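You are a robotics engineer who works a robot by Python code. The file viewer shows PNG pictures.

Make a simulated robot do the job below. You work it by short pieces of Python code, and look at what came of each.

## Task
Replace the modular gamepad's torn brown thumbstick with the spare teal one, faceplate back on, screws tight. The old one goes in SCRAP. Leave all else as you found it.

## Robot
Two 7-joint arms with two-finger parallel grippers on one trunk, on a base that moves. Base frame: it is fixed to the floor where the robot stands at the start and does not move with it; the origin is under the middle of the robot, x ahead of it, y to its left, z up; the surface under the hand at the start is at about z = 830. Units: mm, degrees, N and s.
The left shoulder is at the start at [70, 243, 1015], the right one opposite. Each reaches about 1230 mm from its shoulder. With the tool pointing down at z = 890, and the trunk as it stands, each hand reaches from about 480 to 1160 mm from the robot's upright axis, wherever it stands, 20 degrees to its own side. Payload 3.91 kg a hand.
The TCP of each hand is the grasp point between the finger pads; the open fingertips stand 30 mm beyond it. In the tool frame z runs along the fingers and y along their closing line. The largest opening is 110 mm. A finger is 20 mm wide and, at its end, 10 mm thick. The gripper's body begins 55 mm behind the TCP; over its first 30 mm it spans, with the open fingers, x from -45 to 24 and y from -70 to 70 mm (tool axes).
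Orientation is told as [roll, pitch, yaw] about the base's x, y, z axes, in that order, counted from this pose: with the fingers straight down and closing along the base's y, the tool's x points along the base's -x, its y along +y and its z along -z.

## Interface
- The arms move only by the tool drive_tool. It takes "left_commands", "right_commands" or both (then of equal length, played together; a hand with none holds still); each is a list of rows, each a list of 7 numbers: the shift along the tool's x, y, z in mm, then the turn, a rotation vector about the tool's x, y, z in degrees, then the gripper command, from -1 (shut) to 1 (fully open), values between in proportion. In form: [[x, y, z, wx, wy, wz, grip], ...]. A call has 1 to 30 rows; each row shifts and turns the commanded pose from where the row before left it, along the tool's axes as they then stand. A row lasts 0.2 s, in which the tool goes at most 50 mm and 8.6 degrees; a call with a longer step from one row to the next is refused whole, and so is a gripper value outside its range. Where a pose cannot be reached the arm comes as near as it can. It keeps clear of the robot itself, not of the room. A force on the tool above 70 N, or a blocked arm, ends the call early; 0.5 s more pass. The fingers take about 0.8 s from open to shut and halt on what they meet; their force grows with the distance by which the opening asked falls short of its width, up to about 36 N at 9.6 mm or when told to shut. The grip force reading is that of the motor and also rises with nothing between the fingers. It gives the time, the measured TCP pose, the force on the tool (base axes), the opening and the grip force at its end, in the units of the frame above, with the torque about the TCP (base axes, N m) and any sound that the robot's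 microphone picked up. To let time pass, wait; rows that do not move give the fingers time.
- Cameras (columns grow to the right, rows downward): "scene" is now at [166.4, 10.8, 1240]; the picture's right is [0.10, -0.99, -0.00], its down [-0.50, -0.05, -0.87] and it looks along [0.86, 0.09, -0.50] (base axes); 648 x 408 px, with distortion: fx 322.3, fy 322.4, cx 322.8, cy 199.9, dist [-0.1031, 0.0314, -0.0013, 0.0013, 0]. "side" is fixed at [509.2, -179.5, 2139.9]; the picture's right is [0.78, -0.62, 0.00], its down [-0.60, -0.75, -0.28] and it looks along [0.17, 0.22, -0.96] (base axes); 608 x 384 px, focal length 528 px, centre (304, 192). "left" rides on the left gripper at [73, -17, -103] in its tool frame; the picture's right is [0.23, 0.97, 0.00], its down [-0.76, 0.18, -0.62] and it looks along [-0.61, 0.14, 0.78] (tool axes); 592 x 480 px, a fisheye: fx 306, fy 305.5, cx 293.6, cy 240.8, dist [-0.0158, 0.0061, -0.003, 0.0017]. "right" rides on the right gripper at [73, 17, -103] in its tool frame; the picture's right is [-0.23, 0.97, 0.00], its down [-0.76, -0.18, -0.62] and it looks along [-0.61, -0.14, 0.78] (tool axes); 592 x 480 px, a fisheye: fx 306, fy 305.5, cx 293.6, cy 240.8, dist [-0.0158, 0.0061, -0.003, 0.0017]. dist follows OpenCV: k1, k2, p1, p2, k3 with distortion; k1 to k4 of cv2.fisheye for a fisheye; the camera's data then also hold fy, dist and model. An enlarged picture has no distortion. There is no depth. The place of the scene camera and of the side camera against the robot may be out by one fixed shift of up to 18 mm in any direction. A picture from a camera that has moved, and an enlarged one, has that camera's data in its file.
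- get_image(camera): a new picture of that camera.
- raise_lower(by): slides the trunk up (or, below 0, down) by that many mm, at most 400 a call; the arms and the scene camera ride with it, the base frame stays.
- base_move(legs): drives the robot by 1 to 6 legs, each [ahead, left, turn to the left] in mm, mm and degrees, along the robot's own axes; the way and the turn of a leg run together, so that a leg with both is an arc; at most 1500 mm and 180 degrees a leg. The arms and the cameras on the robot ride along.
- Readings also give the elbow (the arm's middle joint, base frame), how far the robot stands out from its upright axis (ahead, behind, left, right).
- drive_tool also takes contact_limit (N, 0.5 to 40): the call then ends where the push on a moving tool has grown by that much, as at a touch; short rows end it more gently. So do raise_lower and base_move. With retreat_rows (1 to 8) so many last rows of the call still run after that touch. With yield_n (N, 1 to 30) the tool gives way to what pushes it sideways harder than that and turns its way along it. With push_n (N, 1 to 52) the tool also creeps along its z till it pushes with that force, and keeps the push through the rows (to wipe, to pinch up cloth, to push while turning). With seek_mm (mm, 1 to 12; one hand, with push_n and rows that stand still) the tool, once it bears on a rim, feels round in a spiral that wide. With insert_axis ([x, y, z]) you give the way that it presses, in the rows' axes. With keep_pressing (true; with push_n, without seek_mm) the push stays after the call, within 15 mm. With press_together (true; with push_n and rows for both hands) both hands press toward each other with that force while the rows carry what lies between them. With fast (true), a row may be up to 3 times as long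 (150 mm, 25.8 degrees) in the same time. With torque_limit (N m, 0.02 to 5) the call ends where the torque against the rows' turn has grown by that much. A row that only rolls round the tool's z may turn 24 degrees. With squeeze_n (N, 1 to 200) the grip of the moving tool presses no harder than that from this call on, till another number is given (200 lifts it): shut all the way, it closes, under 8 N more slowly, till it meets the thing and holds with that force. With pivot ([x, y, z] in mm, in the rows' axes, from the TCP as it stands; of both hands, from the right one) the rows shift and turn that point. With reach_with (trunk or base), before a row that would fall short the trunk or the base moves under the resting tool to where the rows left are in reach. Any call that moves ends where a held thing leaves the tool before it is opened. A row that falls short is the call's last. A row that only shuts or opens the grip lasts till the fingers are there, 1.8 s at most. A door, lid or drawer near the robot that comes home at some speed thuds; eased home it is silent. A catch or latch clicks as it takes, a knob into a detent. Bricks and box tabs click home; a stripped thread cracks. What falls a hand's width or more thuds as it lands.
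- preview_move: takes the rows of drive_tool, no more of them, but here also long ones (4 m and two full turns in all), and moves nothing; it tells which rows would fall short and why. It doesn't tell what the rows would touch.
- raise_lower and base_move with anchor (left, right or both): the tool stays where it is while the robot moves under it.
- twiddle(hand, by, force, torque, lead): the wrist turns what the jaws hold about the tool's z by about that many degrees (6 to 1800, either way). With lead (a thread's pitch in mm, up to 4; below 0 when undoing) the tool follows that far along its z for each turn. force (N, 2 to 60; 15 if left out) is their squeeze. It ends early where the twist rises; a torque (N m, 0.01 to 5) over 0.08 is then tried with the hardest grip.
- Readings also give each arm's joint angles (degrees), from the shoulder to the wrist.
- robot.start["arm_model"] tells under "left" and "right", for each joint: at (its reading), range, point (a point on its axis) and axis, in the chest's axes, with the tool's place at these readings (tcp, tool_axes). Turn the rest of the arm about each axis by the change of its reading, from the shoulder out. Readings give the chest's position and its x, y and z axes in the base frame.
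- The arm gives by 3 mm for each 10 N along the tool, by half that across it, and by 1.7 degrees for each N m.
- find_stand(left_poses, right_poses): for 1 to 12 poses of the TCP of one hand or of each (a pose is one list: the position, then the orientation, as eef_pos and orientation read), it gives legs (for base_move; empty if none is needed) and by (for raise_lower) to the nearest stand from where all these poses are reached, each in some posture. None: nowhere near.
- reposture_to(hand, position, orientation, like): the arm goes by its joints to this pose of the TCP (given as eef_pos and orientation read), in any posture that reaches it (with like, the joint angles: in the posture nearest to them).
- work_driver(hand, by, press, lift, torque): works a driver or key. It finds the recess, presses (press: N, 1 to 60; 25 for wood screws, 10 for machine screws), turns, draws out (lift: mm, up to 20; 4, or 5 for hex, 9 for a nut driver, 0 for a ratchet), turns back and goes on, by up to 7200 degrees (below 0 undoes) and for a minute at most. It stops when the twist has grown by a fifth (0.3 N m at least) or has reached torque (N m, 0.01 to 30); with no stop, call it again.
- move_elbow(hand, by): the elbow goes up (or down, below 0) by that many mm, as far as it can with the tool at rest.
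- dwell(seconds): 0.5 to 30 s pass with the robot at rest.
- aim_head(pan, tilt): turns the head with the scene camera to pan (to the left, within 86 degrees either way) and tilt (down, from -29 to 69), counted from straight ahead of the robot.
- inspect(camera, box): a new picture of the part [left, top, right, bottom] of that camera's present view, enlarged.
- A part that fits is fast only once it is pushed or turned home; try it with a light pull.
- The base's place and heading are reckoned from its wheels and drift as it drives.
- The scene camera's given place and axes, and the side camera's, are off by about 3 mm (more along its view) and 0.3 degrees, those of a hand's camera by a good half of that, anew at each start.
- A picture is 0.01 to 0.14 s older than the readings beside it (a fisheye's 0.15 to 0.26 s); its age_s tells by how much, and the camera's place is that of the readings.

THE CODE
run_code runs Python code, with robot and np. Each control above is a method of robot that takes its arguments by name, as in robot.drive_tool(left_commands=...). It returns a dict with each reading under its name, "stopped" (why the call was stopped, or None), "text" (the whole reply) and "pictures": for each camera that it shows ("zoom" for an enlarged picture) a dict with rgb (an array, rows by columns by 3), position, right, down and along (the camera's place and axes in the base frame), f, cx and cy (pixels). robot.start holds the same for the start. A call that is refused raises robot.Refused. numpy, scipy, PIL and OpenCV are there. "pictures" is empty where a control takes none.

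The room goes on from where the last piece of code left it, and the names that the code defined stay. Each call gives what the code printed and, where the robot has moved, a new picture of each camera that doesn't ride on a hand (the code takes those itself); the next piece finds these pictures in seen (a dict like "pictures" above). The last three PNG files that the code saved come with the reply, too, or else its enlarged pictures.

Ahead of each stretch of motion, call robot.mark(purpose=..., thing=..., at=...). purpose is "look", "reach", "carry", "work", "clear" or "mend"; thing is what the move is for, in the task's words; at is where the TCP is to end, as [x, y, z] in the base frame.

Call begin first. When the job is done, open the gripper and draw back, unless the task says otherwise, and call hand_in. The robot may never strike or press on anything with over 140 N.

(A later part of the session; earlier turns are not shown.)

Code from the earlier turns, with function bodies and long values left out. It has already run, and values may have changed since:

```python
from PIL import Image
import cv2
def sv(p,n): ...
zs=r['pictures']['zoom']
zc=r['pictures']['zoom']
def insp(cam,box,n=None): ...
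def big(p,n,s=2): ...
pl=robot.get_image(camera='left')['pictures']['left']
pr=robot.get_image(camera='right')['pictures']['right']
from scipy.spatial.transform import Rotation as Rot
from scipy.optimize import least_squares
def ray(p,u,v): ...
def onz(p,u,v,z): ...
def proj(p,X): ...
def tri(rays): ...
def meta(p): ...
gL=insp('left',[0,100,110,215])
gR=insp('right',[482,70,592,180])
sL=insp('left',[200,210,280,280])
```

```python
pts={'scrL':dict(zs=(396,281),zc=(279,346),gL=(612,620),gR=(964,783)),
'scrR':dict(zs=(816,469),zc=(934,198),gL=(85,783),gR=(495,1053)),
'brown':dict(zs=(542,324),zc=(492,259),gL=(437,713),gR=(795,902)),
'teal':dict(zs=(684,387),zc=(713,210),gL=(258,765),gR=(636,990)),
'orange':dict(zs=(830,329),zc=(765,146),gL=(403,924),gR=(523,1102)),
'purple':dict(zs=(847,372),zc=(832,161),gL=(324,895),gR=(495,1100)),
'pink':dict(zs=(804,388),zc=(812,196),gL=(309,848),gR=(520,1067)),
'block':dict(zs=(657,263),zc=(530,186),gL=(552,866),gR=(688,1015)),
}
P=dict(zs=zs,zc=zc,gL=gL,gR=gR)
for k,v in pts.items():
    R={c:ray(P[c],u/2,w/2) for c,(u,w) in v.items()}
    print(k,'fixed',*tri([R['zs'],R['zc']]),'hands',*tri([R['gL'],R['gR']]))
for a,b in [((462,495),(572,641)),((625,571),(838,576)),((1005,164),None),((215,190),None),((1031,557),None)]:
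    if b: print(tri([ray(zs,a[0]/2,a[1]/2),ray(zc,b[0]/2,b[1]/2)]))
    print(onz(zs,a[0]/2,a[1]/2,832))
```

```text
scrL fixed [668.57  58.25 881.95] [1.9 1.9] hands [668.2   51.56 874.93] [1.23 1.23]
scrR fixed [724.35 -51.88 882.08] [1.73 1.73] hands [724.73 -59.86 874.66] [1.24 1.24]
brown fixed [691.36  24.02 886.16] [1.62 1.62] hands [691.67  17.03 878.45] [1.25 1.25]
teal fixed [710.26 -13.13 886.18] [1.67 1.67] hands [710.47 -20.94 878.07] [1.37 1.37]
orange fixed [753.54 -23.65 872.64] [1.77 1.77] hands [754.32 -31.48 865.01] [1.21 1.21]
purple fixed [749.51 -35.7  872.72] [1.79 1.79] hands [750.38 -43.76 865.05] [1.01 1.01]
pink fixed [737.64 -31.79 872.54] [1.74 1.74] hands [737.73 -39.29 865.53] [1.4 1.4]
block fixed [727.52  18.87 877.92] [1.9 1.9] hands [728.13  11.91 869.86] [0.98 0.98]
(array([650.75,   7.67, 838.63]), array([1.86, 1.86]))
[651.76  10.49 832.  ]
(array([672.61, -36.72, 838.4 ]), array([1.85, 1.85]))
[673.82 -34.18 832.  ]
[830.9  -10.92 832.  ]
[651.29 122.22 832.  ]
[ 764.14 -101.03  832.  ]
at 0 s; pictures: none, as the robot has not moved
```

```python
from scipy.ndimage import map_coordinates, gaussian_filter
def rays_cam(p,uv):
    uv=np.asarray(uv,float).reshape(-1,1,2)
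    fx=p['f']; fy=p.get('fy',fx)
    K=np.array([[fx,0,p['cx']],[0,fy,p['cy']],[0,0,1.]])
    if p.get('model')=='fisheye': xy=cv2.fisheye.undistortPoints(uv,K,np.array(p['dist'],float))[:,0]
    elif p.get('model')=='radial': xy=cv2.undistortPointsIter(uv,K,np.array(p['dist'],float),None,None,(3,50,1e-9))[:,0]
    else: xy=(uv[:,0]-[p['cx'],p['cy']])/[fx,fy]
    d=np.c_[xy,np.ones(len(xy))]; return d/np.linalg.norm(d,axis=1)[:,None]
def camR(p):
    M=np.stack([p['right'],p['down'],p['along']],1); U,S,V=np.linalg.svd(M); return U@V
def withpose(p,R,t):
    q=dict(p); q['position']=np.array(t,float); q['right'],q['down'],q['along']=R[:,0].copy(),R[:,1].copy(),R[:,2].copy(); return q
def corr(p,c):  # c: shift (cam axes, mm), rotvec (cam axes, deg)
    R=camR(p); return withpose(p,R@Rot.from_rotvec(c[3:],degrees=True).as_matrix(),p['position']+R@c[:3])
def Rz(a): return Rot.from_euler('z',a,degrees=True).as_matrix()
mat=np.array([651,0.5,831,26.2])
def m2b(X,m=None):
    m=mat if m is None else m
    return np.asarray(X,float)@Rz(m[3]).T+m[:3]
def b2m(X,m=None):
    m=mat if m is None else m
    return (np.asarray(X,float)-m[:3])@Rz(m[3])
def detect_grid(p,rng=6.0,step=2.5,m=None):
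    img=p['rgb'].astype(float); H,W=img.shape[:2]
    g=gaussian_filter(img[...,0]*.5+img[...,1]*.5,0.6)
    out=[]
    for ax,idx,span in [(0,range(-1,6),(-255,305)),(1,range(-5,7),(-55,255))]:
        for i in idx:
            s=np.arange(span[0],span[1],step); s=s[np.abs((s+25)%50-25)>4]
            X=np.zeros((len(s),3)); X[:,ax]=i*50; X[:,1-ax]=s
            offs=np.linspace(-rng,rng,int(rng*20)+1)
            XX=np.repeat(X[:,None],len(offs),1); XX[...,ax]+=offs
            B=m2b(XX.reshape(-1,3),m); dd=B-p['position']; cosang=(dd@p['along'])/np.linalg.norm(dd,axis=1)
            uv=proj(p,B).reshape(len(s),len(offs),2); cosang=cosang.reshape(len(s),-1)
            ok=((uv[...,0]>2)&(uv[...,0]<W-2)&(uv[...,1]>2)&(uv[...,1]<H-2)&(cosang>0.25)).all(1)
            for k in np.where(ok)[0]:
                co=[uv[k,:,1]-.5,uv[k,:,0]-.5]
                pr=map_coordinates(g,co,order=1)
                rr=map_coordinates(img[...,0],co,order=1); bb=map_coordinates(img[...,2],co,order=1); gg=map_coordinates(img[...,1],co,order=1)
                if not all(np.median(bb[sl])>1.18*np.median(rr[sl]) and np.median(bb[sl])<2.6*np.median(rr[sl]) and np.median(bb[sl])>1.08*np.median(gg[sl]) for sl in (slice(0,8),slice(-8,None))): continue
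                a,b=pr[:8].mean(),pr[-8:].mean()
                if abs(a-b)>0.12*a: continue
                q=pr-np.linspace(a,b,len(pr)); j=q.argmax()
                if q[j]<0.10*a+3: continue
                lo=j;hi=j
                while lo>0 and q[lo]>.35*q[j]: lo-=1
                while hi<len(q)-1 and q[hi]>.35*q[j]: hi+=1
                if lo<3 or hi>len(q)-4: continue
                w=np.clip(q[lo:hi+1]-.35*q[j],0,None); u=(uv[k,lo:hi+1]*w[:,None]).sum(0)/w.sum()
                out.append([ax,i*50,s[k],u[0],u[1]])
    return np.array(out).reshape(-1,5)
def gridres(p,D,m=None,dc=None):
    m=mat if m is None else m
    d=(rays_cam(p,D[:,3:]) if dc is None else dc)@camR(p).T; o=p['position']
    X=b2m(o+d*((m[2]-o[2])/d[:,2])[:,None],m)
    return X[np.arange(len(D)),D[:,0].astype(int)]-D[:,1]
CAL={c:np.zeros(6) for c in ['side','scene','left','right']}
CAL['side'][:3]=camR(zs).T@np.array([0,-8.5,-7]); CAL['scene'][:3]=camR(zc).T@np.array([0,-5,-7])
obs=[]
for cam,boxes in dict(side=[[200,150,310,250],[240,100,350,190],[280,190,390,290],[350,200,450,310],[330,130,440,220]],
   scene=[[198,195,300,260],[200,250,320,325],[290,175,400,230],[305,240,420,300],[390,190,500,265]],
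   left=[[60,20,170,140],[160,0,280,110],[180,100,300,210],[180,200,330,285],[20,100,130,215]],
   right=[[310,130,420,240],[390,60,500,170],[470,100,580,210]]).items():
    for b in boxes:
        p=insp(cam,b); D=detect_grid(corr(p,CAL[cam])); obs.append((cam,p,D))
        r=gridres(corr(p,CAL[cam]),D)
        print(cam,b,len(D),[np.round(np.median(r[D[:,0]==a]),2) for a in (0,1)],np.round(r.std(),2), sorted(set(D[D[:,0]==0,1])),sorted(set(D[D[:,0]==1,1])))
sv(obs[0][1],'a.png')
```

```text
side [200, 150, 310, 250] 817 [np.float64(-1.7), np.float64(1.31)] 1.75 [np.float64(-50.0), np.float64(0.0), np.float64(50.0), np.float64(100.0), np.float64(150.0), np.float64(200.0), np.float64(250.0)] [np.float64(-50.0), np.float64(0.0), np.float64(50.0), np.float64(100.0), np.float64(150.0), np.float64(200.0), np.float64(250.0)]
side [240, 100, 350, 190] 587 [np.float64(-1.74), np.float64(2.48)] 2.22 [np.float64(100.0), np.float64(150.0), np.float64(200.0), np.float64(250.0)] [np.float64(-50.0), np.float64(0.0), np.float64(50.0), np.float64(100.0), np.float64(150.0), np.float64(200.0), np.float64(250.0)]
side [280, 190, 390, 290] 810 [np.float64(1.24), np.float64(1.63)] 1.15 [np.float64(-50.0), np.float64(0.0), np.float64(50.0), np.float64(100.0), np.float64(150.0), np.float64(200.0)] [np.float64(-250.0), np.float64(-200.0), np.float64(-150.0), np.float64(-100.0), np.float64(-50.0), np.float64(0.0), np.float64(50.0), np.float64(100.0), np.float64(150.0)]
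side [350, 200, 450, 310] 613 [np.float64(1.86), np.float64(1.93)] 0.74 [np.float64(-50.0), np.float64(0.0), np.float64(50.0), np.float64(100.0), np.float64(150.0), np.float64(200.0)] [np.float64(-250.0), np.float64(-200.0), np.float64(-150.0), np.float64(-100.0), np.float64(-50.0), np.float64(0.0)]
side [330, 130, 440, 220] 397 [np.float64(0.17), np.float64(2.86)] 1.48 [np.float64(150.0), np.float64(200.0), np.float64(250.0)] [np.float64(-150.0), np.float64(-100.0), np.float64(-50.0), np.float64(0.0), np.float64(50.0)]
scene [198, 195, 300, 260] 540 [np.float64(-2.4), np.float64(0.9)] 1.82 [np.float64(50.0), np.float64(100.0), np.float64(150.0), np.float64(200.0), np.float64(250.0)] [np.float64(50.0), np.float64(100.0), np.float64(150.0), np.float64(200.0), np.float64(250.0)]
scene [200, 250, 320, 325] 353 [np.float64(-1.99), np.float64(-0.32)] 0.96 [np.float64(-50.0), np.float64(0.0), np.float64(50.0), np.float64(100.0)] [np.float64(100.0), np.float64(150.0), np.float64(200.0), np.float64(250.0)]
scene [290, 175, 400, 230] 491 [np.float64(-0.81), np.float64(2.48)] 1.72 [np.float64(50.0), np.float64(100.0), np.float64(150.0), np.float64(200.0), np.float64(250.0)] [np.float64(-200.0), np.float64(-150.0), np.float64(-100.0), np.float64(-50.0), np.float64(0.0), np.float64(50.0)]
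scene [305, 240, 420, 300] 174 [np.float64(-0.18), np.float64(0.79)] 0.78 [np.float64(-50.0), np.float64(0.0), np.float64(50.0)] [np.float64(-150.0), np.float64(-100.0), np.float64(-50.0), np.float64(0.0), np.float64(50.0), np.float64(100.0)]
scene [390, 190, 500, 265] 449 [np.float64(1.11), np.float64(2.12)] 0.74 [np.float64(-50.0), np.float64(0.0), np.float64(50.0), np.float64(100.0), np.float64(150.0)] [np.float64(-250.0), np.float64(-200.0), np.float64(-150.0), np.float64(-100.0)]
left [60, 20, 170, 140] 241 [np.float64(-1.2), np.float64(0.94)] 1.19 [np.float64(-50.0), np.float64(0.0), np.float64(50.0)] [np.float64(50.0), np.float64(100.0), np.float64(150.0), np.float64(200.0)]
left [160, 0, 280, 110] 170 [np.float64(-2.06), np.float64(1.97)] 2.07 [np.float64(0.0), np.float64(50.0)] [np.float64(150.0), np.float64(200.0), np.float64(250.0)]
left [180, 100, 300, 210] 170 [np.float64(-1.0), np.float64(3.3)] 2.21 [np.float64(100.0), np.float64(150.0)] [np.float64(150.0), np.float64(200.0), np.float64(250.0)]
left [180, 200, 330, 285] 180 [np.float64(0.04), np.float64(3.89)] 1.9 [np.float64(150.0), np.float64(200.0), np.float64(250.0)] [np.float64(150.0), np.float64(200.0), np.float64(250.0)]
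left [20, 100, 130, 215] 318 [np.float64(0.65), np.float64(0.55)] 1.39 [np.float64(0.0), np.float64(50.0), np.float64(100.0), np.float64(150.0)] [np.float64(-200.0), np.float64(-150.0), np.float64(-100.0), np.float64(-50.0), np.float64(0.0), np.float64(50.0), np.float64(100.0), np.float64(150.0)]
right [310, 130, 420, 240] 43 [np.float64(0.07), np.float64(-1.33)] 0.9 [np.float64(-50.0), np.float64(0.0), np.float64(50.0), np.float64(100.0)] [np.float64(-250.0), np.float64(-200.0)]
right [390, 60, 500, 170] 224 [np.float64(-0.4), np.float64(-0.67)] 0.52 [np.float64(-50.0), np.float64(0.0), np.float64(50.0), np.float64(100.0)] [np.float64(-200.0), np.float64(-150.0), np.float64(-100.0)]
right [470, 100, 580, 210] 549 [np.float64(-0.57), np.float64(1.35)] 1.14 [np.float64(-50.0), np.float64(0.0), np.float64(50.0), np.float64(100.0), np.float64(150.0), np.float64(200.0), np.float64(250.0)] [np.float64(-150.0), np.float64(-100.0), np.float64(-50.0), np.float64(0.0), np.float64(50.0)]
at 0 s; pictures: a.png
```

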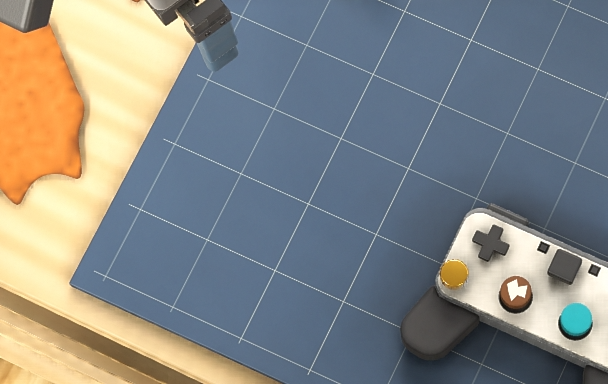

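```python
cams=['side','scene','left','right']
def fitall(obs):
    global mat
    dcs=[rays_cam(p,D[:,3:]) for c,p,D in obs]
    def f(x,raw=False):
        m=x[:4]; C={c:x[4+6*i:10+6*i] for i,c in enumerate(cams)}; sh=x[28:31]
        rs=[gridres(corr(p,C[c]),D,m,dc) for (c,p,D),dc in zip(obs,dcs)]
        if raw: return rs
        r=np.concatenate(rs)/0.3; r=np.sign(r)*np.sqrt(np.log1p(r*r))
        pri=[(camR(zs)@C['side'][:3]-sh)/3,(camR(zc)@C['scene'][:3]-sh)/3,C['side'][3:]/.3,C['scene'][3:]/.3,sh/12]
        for c in ('left','right'): pri+=[C[c][:3]/1.6,C[c][3:]/.17]
        return np.concatenate([r]+pri)
    x0=np.concatenate([mat]+[CAL[c] for c in cams]+[[0,-7,-7]])
    s=least_squares(f,x0); x=s.x; mat=x[:4].copy()
    for i,c in enumerate(cams): CAL[c]=x[4+6*i:10+6*i].copy()
    print(mat,CAL,x[28:]); print([np.round(np.median(np.abs(r)),3) for r in f(x,True)])
fitall(obs)
obs=[(c,p,detect_grid(corr(p,CAL[c]),rng=3 if c!='scene' else 4)) for c,p,D in obs]
fitall(obs)
cam_of=dict(zs='side',zc='scene',gL='left',gR='right')
F={}
for k,v in pts.items():
    R=[ray(corr(P[c],CAL[cam_of[c]]),u/2,w/2) for c,(u,w) in v.items()]
    X,e=tri(R); F[k]=X; print(k,X,e,b2m(X))
```

```text
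[649.06   0.83 833.94  26.8 ] {'side': array([ 1.84,  7.27, -1.24, -0.05,  0.1 ,  0.06]), 'scene': array([ 5.4 ,  2.98, -3.36, -0.07, -0.09, -0.05]), 'left': array([-1.61, -0.77, -0.63,  0.04, -0.11,  0.13]), 'right': array([2.01, 0.22, 0.11, 0.03, 0.18, 0.05])} [-3.37 -6.16 -0.83]
[np.float64(0.045), np.float64(0.039), np.float64(0.042), np.float64(0.054), np.float64(0.024), np.float64(0.08), np.float64(0.062), np.float64(0.095), np.float64(0.054), np.float64(0.071), np.float64(0.04), np.float64(0.056), np.float64(0.093), np.float64(0.048), np.float64(0.032), np.float64(0.183), np.float64(0.023), np.float64(0.024)]
[649.06   0.84 833.93  26.8 ] {'side': array([ 1.84,  7.23, -1.24, -0.05,  0.1 ,  0.06]), 'scene': array([ 5.39,  2.99, -3.36, -0.07, -0.09, -0.05]), 'left': array([-1.61, -0.78, -0.62,  0.04, -0.11,  0.13]), 'right': array([2.01, 0.23, 0.1 , 0.04, 0.18, 0.05])} [-3.36 -6.14 -0.83]
[np.float64(0.044), np.float64(0.039), np.float64(0.04), np.float64(0.053), np.float64(0.022), np.float64(0.08), np.float64(0.058), np.float64(0.092), np.float64(0.058), np.float64(0.071), np.float64(0.038), np.float64(0.054), np.float64(0.094), np.float64(0.048), np.float64(0.029), np.float64(0.172), np.float64(0.022), np.float64(0.023)]
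scrL [666.96  51.67 877.68] [0.13 0.27 0.2  0.19] [38.89 37.3  43.75]
scrR [723.   -59.05 877.5 ] [0.21 0.64 0.54 0.36] [ 38.99 -86.79  43.56]
brown [690.16  17.32 881.33] [0.18 0.7  0.34 0.33] [44.11 -3.82 47.4 ]
teal [708.94 -20.18 881.11] [0.19 1.03 0.51 0.75] [ 43.97 -45.76  47.18]
orange [752.29 -30.79 868.01] [0.21 0.67 0.56 0.44] [ 77.88 -74.77  34.07]
purple [748.33 -42.91 868.05] [0.23 0.66 0.74 0.46] [ 68.88 -83.81  34.11]
pink [736.   -38.8  868.34] [0.42 0.45 0.37 0.39] [ 59.73 -74.58  34.41]
block [726.34  12.11 872.95] [0.13 0.75 0.73 0.29] [ 74.06 -24.78  39.01]
at 0 s; pictures: none, as the robot has not moved
```

```python
def look(cam,X,half,n=None):
    # enlarged picture round base point X, half-size in mm
    p0=robot.get_image(camera=cam)['pictures'][cam]; pc=corr(p0,CAL[cam])
    X=np.array(X,float); d=X-pc['position']; d/=np.linalg.norm(d)
    a=np.cross(d,pc['down']); a/=np.linalg.norm(a); b=np.cross(d,a)
    uv=proj(pc,[X+half*(np.cos(t)*a+np.sin(t)*b) for t in np.linspace(0,6.28,16)])
    H,W=p0['rgb'].shape[:2]
    box=[int(max(0,uv[:,0].min())),int(max(0,uv[:,1].min())),int(min(W,uv[:,0].max()+1)),int(min(H,uv[:,1].max()+1))]
    p=insp(cam,box); q=corr(p,CAL[cam]); q['raw']=p; q['cam']=cam
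    if n: big(q,n)
    return q
pad=np.r_[m2b([55,-24.8,0]),mat[3]]
def g2b(X): return m2b(X,pad)
def b2g(X): return b2m(X,pad)
def circ(x,y,z,r): t=np.linspace(0,2*np.pi,41); return np.c_[x+r*np.cos(t),y+r*np.sin(t),np.full(41,z)]
def rect(x,y,z,a,b): return np.array([[x-a,y-b,z],[x+a,y-b,z],[x+a,y+b,z],[x-a,y+b,z],[x-a,y-b,z]],float)
def overlay(p,polys,n,s=2,col=(255,0,0),frame=None):
    frame=frame or g2b
    im=cv2.resize(p['rgb'],None,fx=s,fy=s,interpolation=cv2.INTER_CUBIC).copy()
    for L in polys:
        uv=proj(p,frame(L))*s-.5
        cv2.polylines(im,[np.round(uv*16).astype(np.int32)],False,col,1,cv2.LINE_AA,4)
    Image.fromarray(im).save(n)
model=[circ(-16,s*62,z,9) for s in(1,-1) for z in (43.6,33.6)]+[circ(-11,s*21,z,10) for s in(1,-1) for z in (47.2,37.2)]+[circ(-11,s*21,29,11) for s in(1,-1)]+[rect(19,0,z,9,9) for z in (39,29)]+[rect(0,0,29,29,73),rect(0,0,26,31,75),rect(0,0,0,31,75)]
q1=look('scene',g2b([-10,45,28]),35); overlay(q1,model,'a.png')
q2=look('side',g2b([0,0,28]),70); overlay(q2,model,'b.png')
q3=look('left',g2b([0,45,28]),40); overlay(q3,model,'c.png')
```

```text
at 0 s; pictures: a.png, b.png, c.png
```

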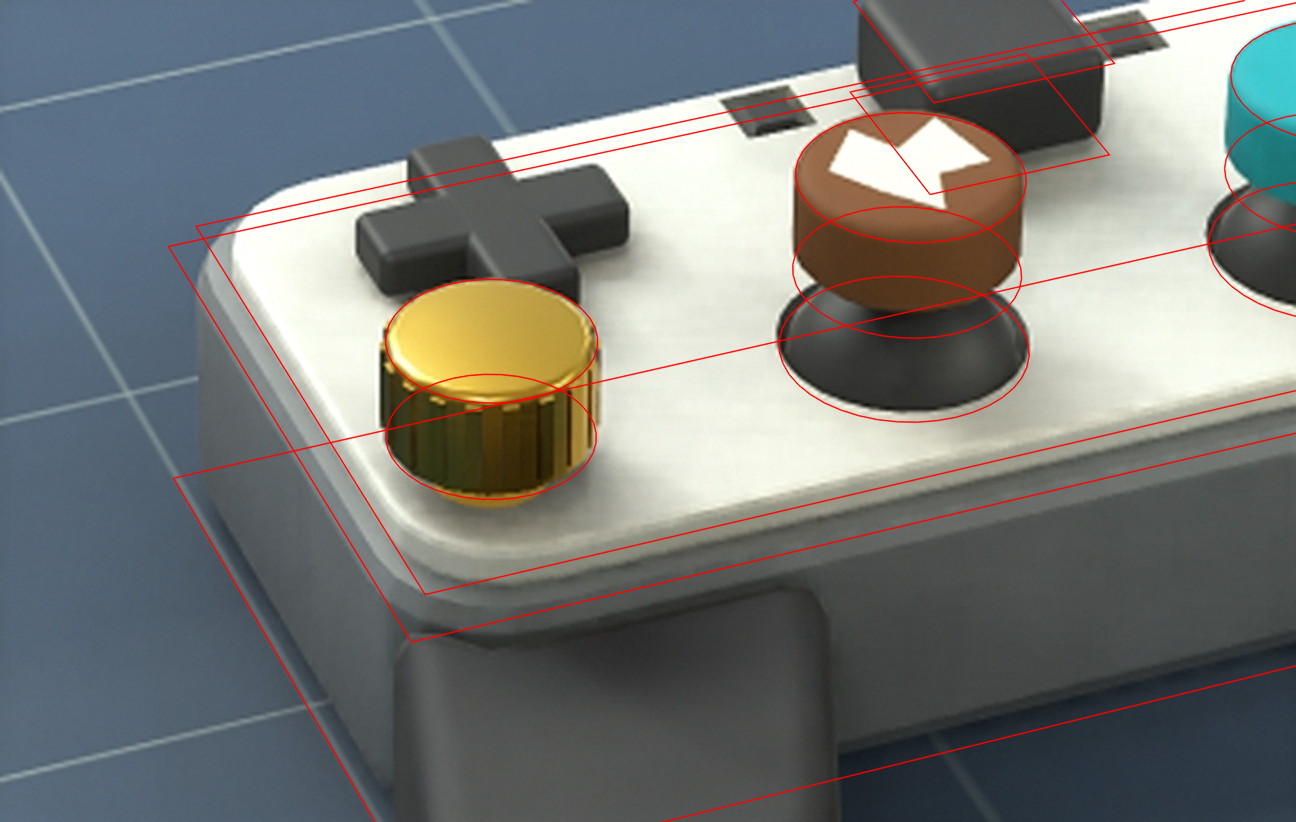

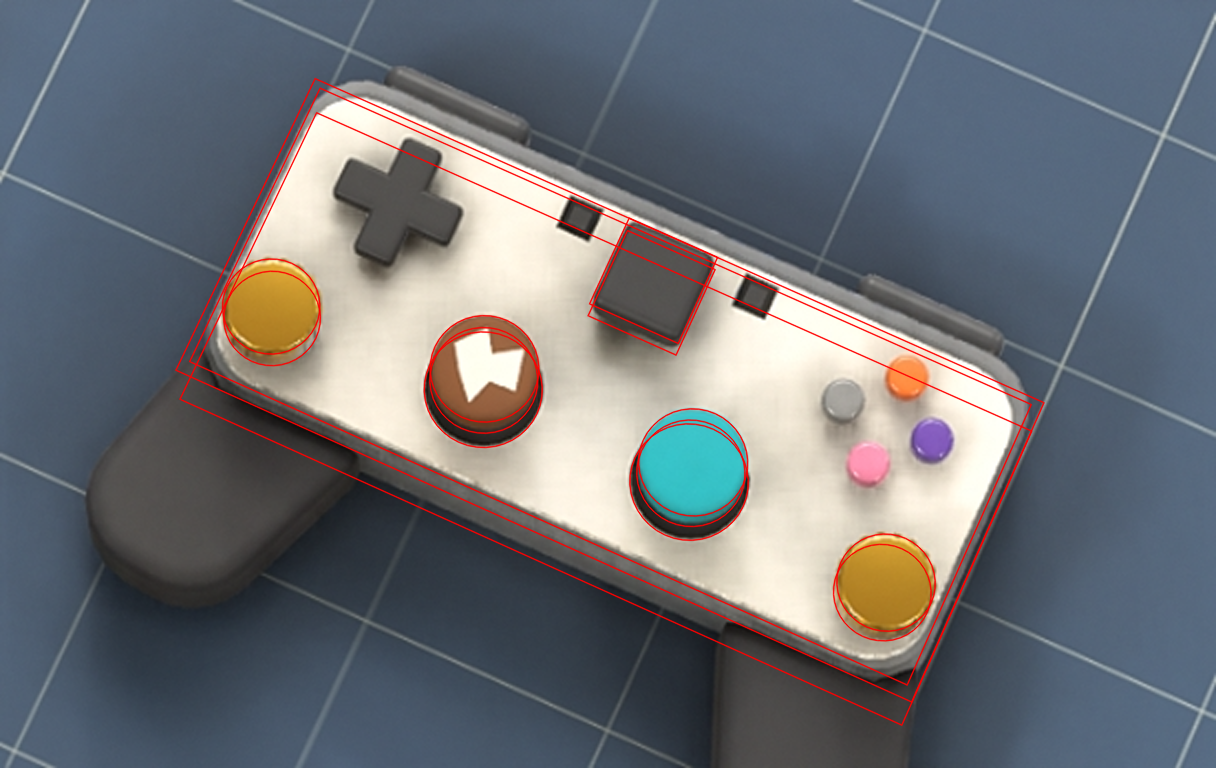

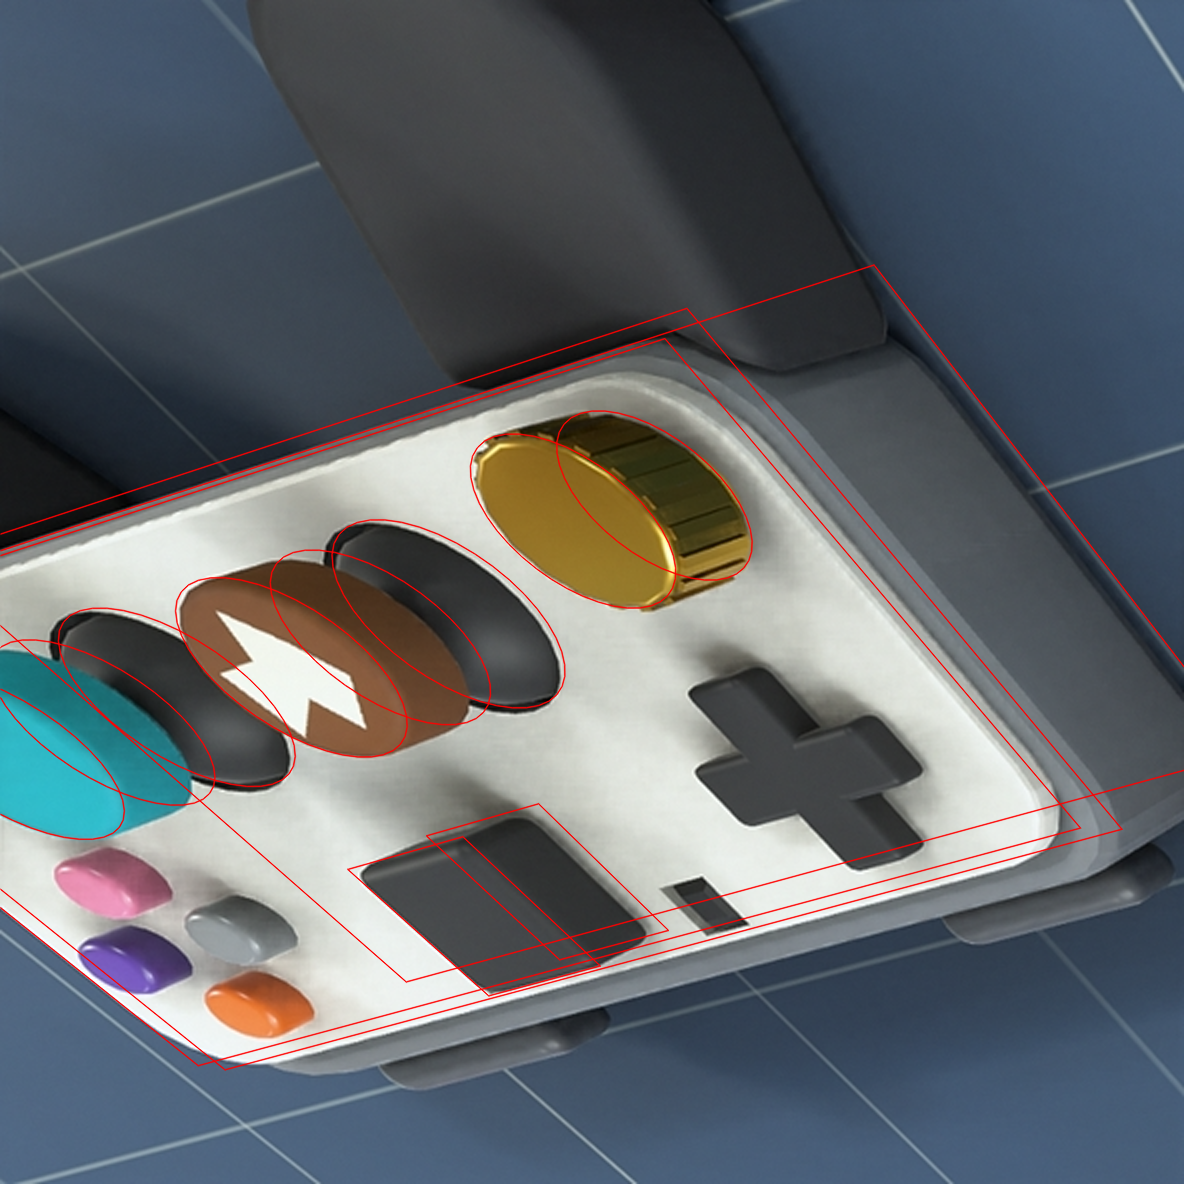

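```python
R0=np.diag([-1.,1,-1])
def ori2R(o): return Rot.from_euler('xyz',o,degrees=True).as_matrix()@R0
def R2ori(R): return Rot.from_matrix(R@R0.T).as_euler('xyz',degrees=True)
last=robot.start
def pose(h,r=None):
    r=r or last
    return np.array(r[h+'_eef_pos'],float),ori2R(r[h+'_orientation'])
def toolframe(h):
    t,R=pose(h); return lambda X: np.asarray(X,float)@R.T+t
def fingers(w): return [rect(0,s*(w/2+5),z,10,5) for s in (1,-1) for z in (30,0)]
t,R=pose('left')
f1=look('scene',t+[0,0,-10],55); overlay(f1,fingers(110),'a.png',frame=toolframe('left'))
f2=look('left',t+[0,55,-15],25); overlay(f2,fingers(110),'b.png',frame=toolframe('left'))
f3=look('left',t+[0,-55,-15],25); overlay(f3,fingers(110),'c.png',frame=toolframe('left'))
print(robot.get_image(camera='left').keys(), last['left_eef_pos'],last['left_orientation'])
```

```text
dict_keys(['stopped', 'text', 'taken', 'pictures']) [624.9, 291.3, 993.7] [-0.1, 0.2, 0.0]
at 0 s; pictures: a.png, b.png, c.png
```

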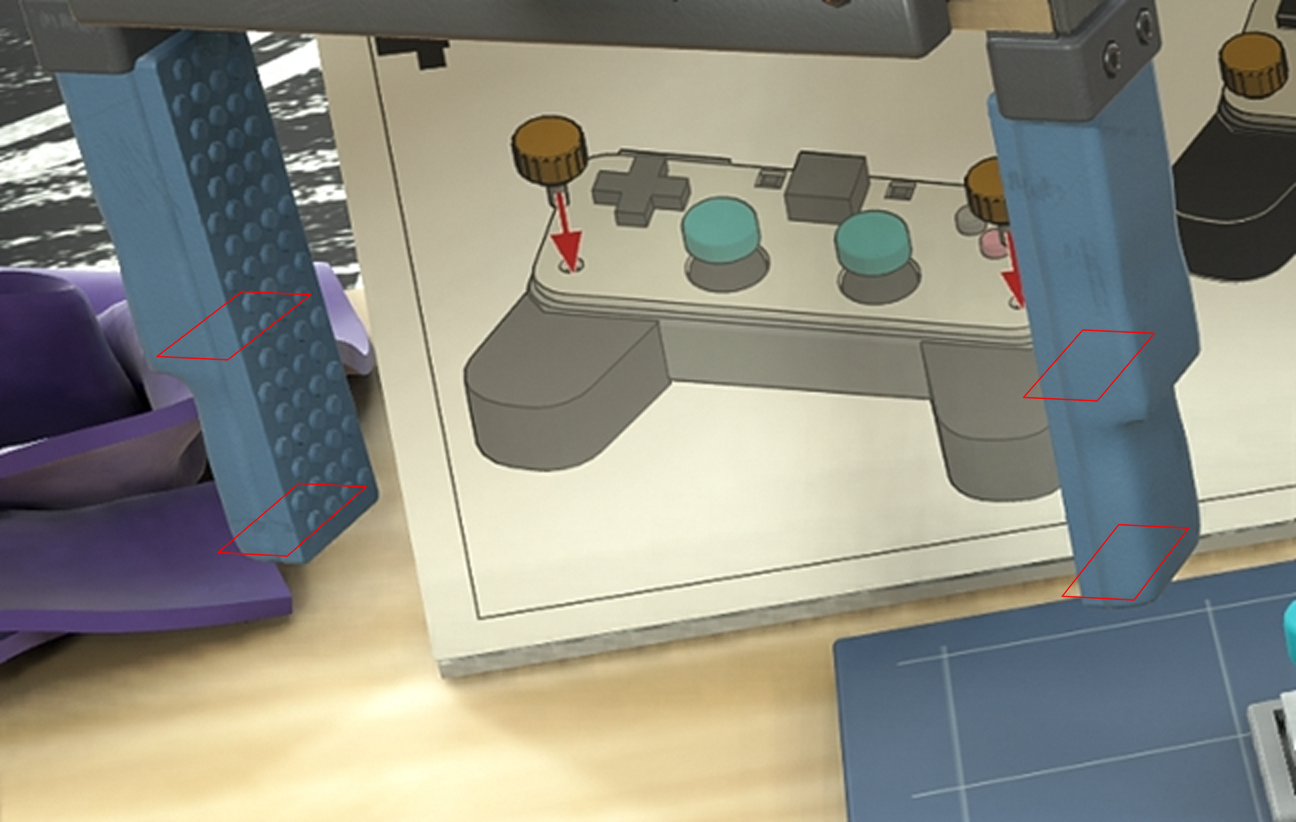

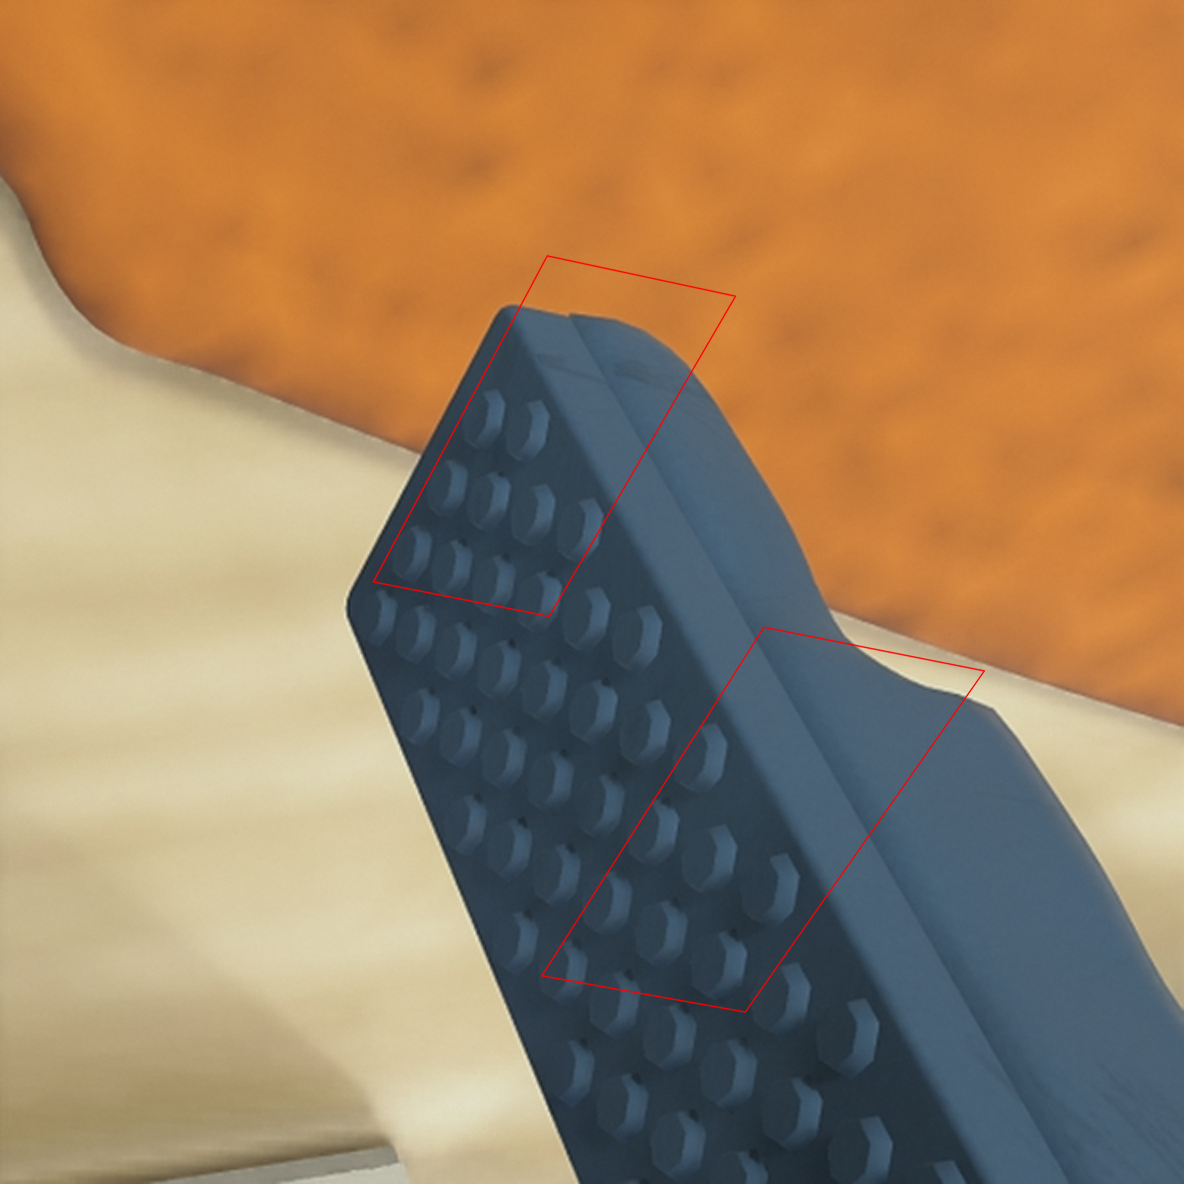

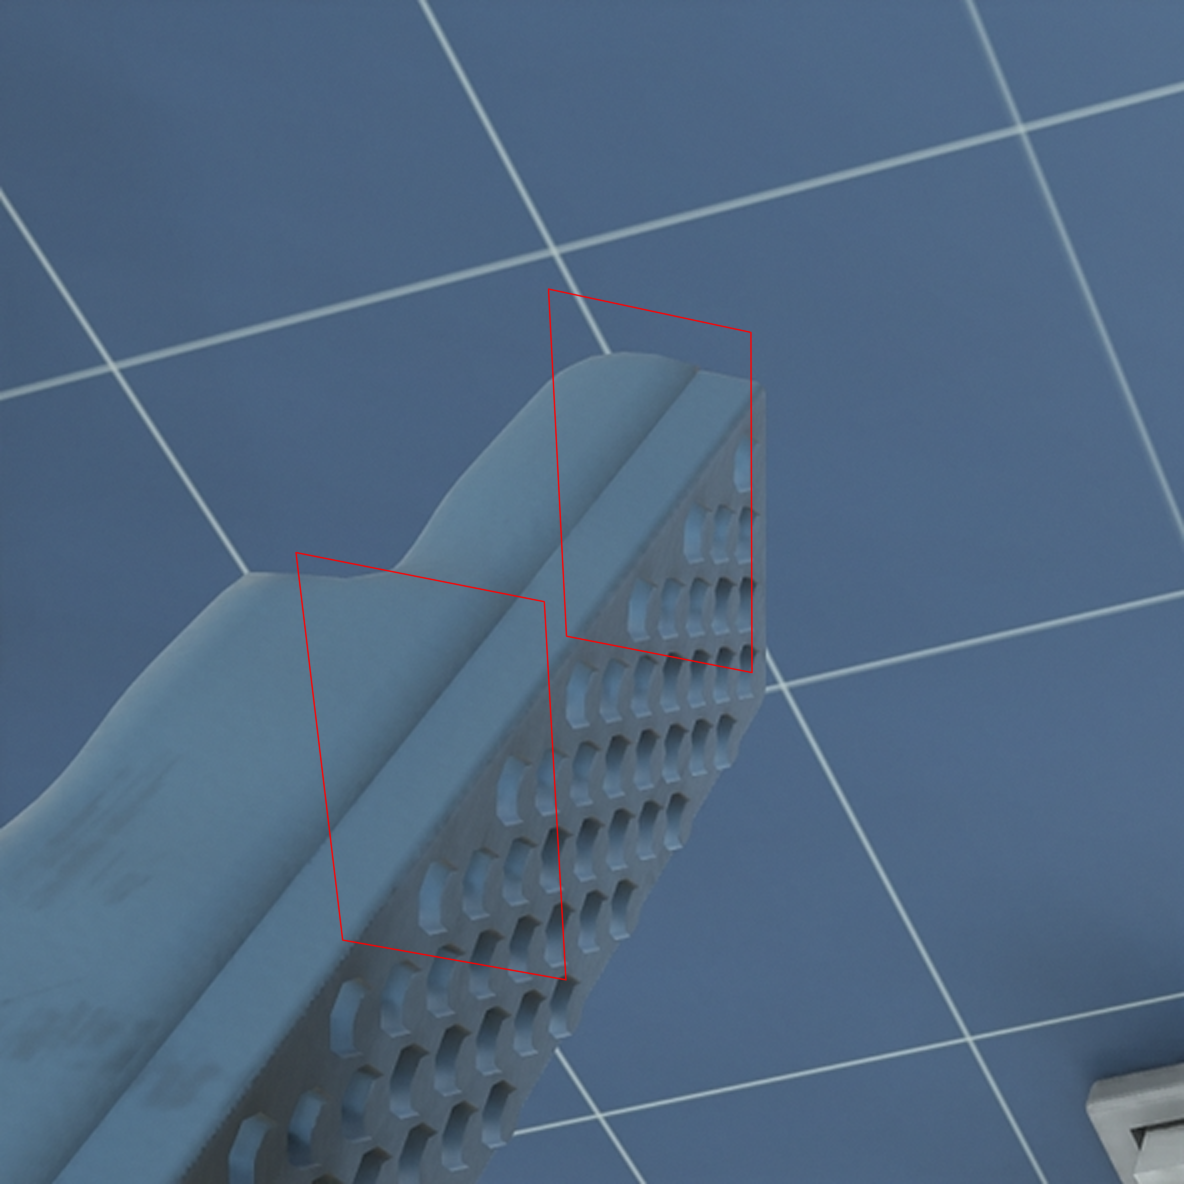

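```python
t,R=pose('left')
for p,a,b,nom in [(f2,(510,303),(303,563),(10,55,30)),(f2,(345,605),(379,498),(-10,55,30)),(f3,(765,382),(1082,603),(10,-55,30))]:
    X,e=tri([ray(p,a[0]/2,a[1]/2),ray(f1,b[0]/2,b[1]/2)]); print(X-(t+R@np.array(nom)),e)
t,R=pose('right')
h1=look('scene',t+[0,0,-10],55); overlay(h1,fingers(110),'a.png',frame=toolframe('right'))
h2=look('scene',t+[0,0,100],130,'b.png')
t,R=pose('left')
h3=look('side',t+[0,0,100],130,'c.png')
for uv in [(88,500),(190,590),(355,455),(180,370),(240,560)]: print(b2g(onz(q2,uv[0]/2,uv[1]/2,pad[2]+22)))
for uv in [(704,502),(697,610),(835,535),(828,615),(762,665)]: print(b2g(onz(corr(zs,CAL['side']),uv[0]/2,uv[1]/2,pad[2]+22)))
```

```text
[ 4.68  1.5  -3.83] [0. 0.]
[ 4.34  1.54 -4.24] [0.08 0.08]
[ 4.31 -0.35 -3.58] [0.06 0.06]
[-59.5   79.89  22.  ]
[-66.96  55.37  22.  ]
[-30.96  38.17  22.  ]
[-29.91  74.8   22.  ]
[-57.96  49.31  22.  ]
[-32.55 -37.65  22.  ]
[-60.33 -47.89  22.  ]
[-26.   -73.66  22.  ]
[-46.8  -80.63  22.  ]
[-66.63 -69.86  22.  ]
at 0 s; pictures: a.png, b.png, c.png
```

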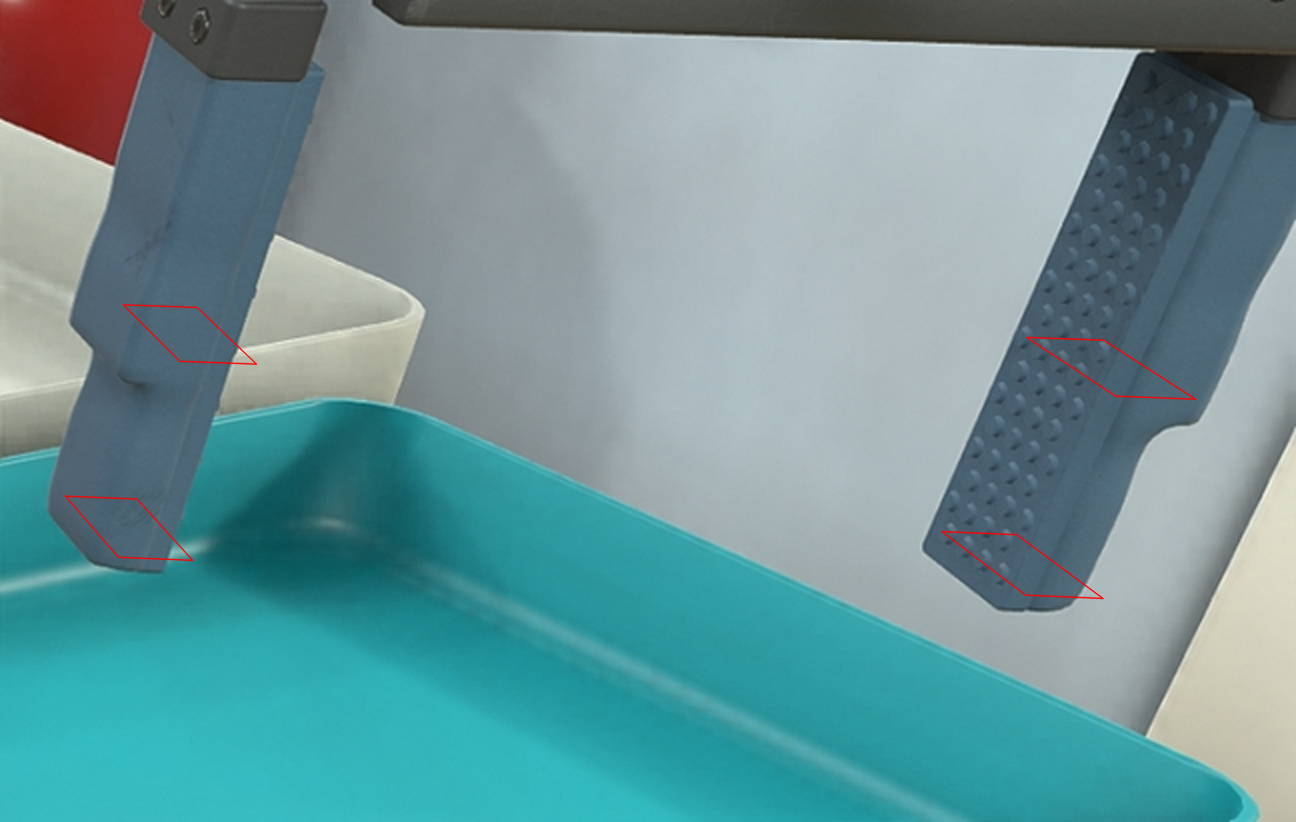

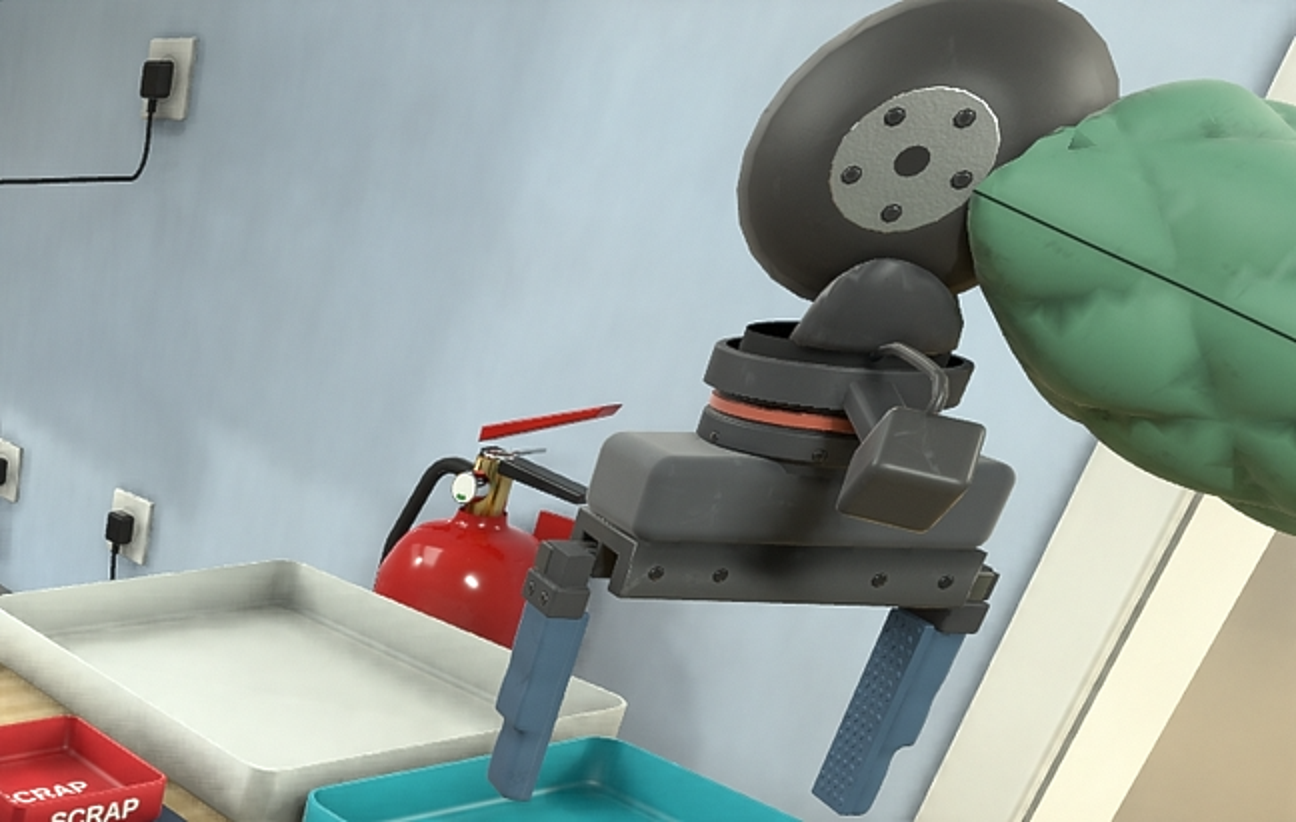

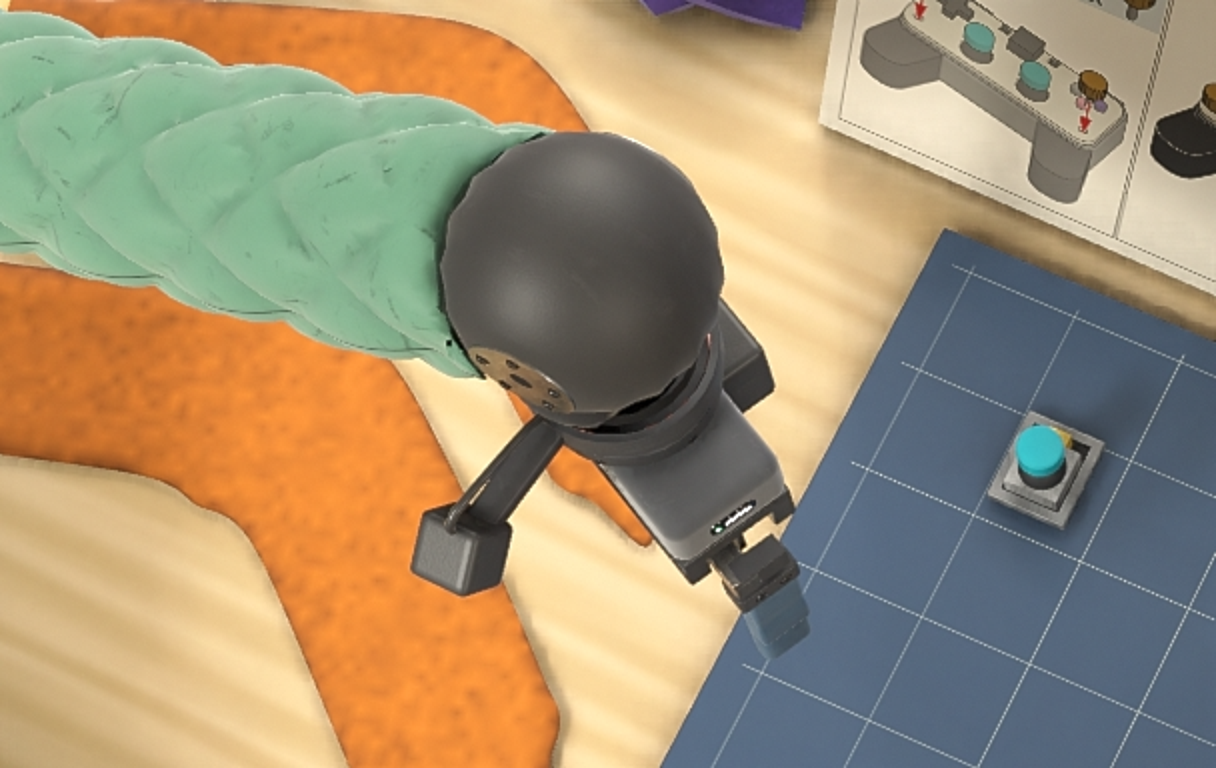

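```python
t,R=pose('right')
h2=look('right',t+[0,55,-15],25); overlay(h2,fingers(110),'b.png',frame=toolframe('right'))
h3=look('right',t+[0,-55,-15],25); overlay(h3,fingers(110),'c.png',frame=toolframe('right'))
t,R=pose('left')
f4=look('side',t+[0,-55,-15],40); overlay(f4,fingers(110),'a.png',frame=toolframe('left'))
```

```text
at 0 s; pictures: b.png, c.png, a.png
```

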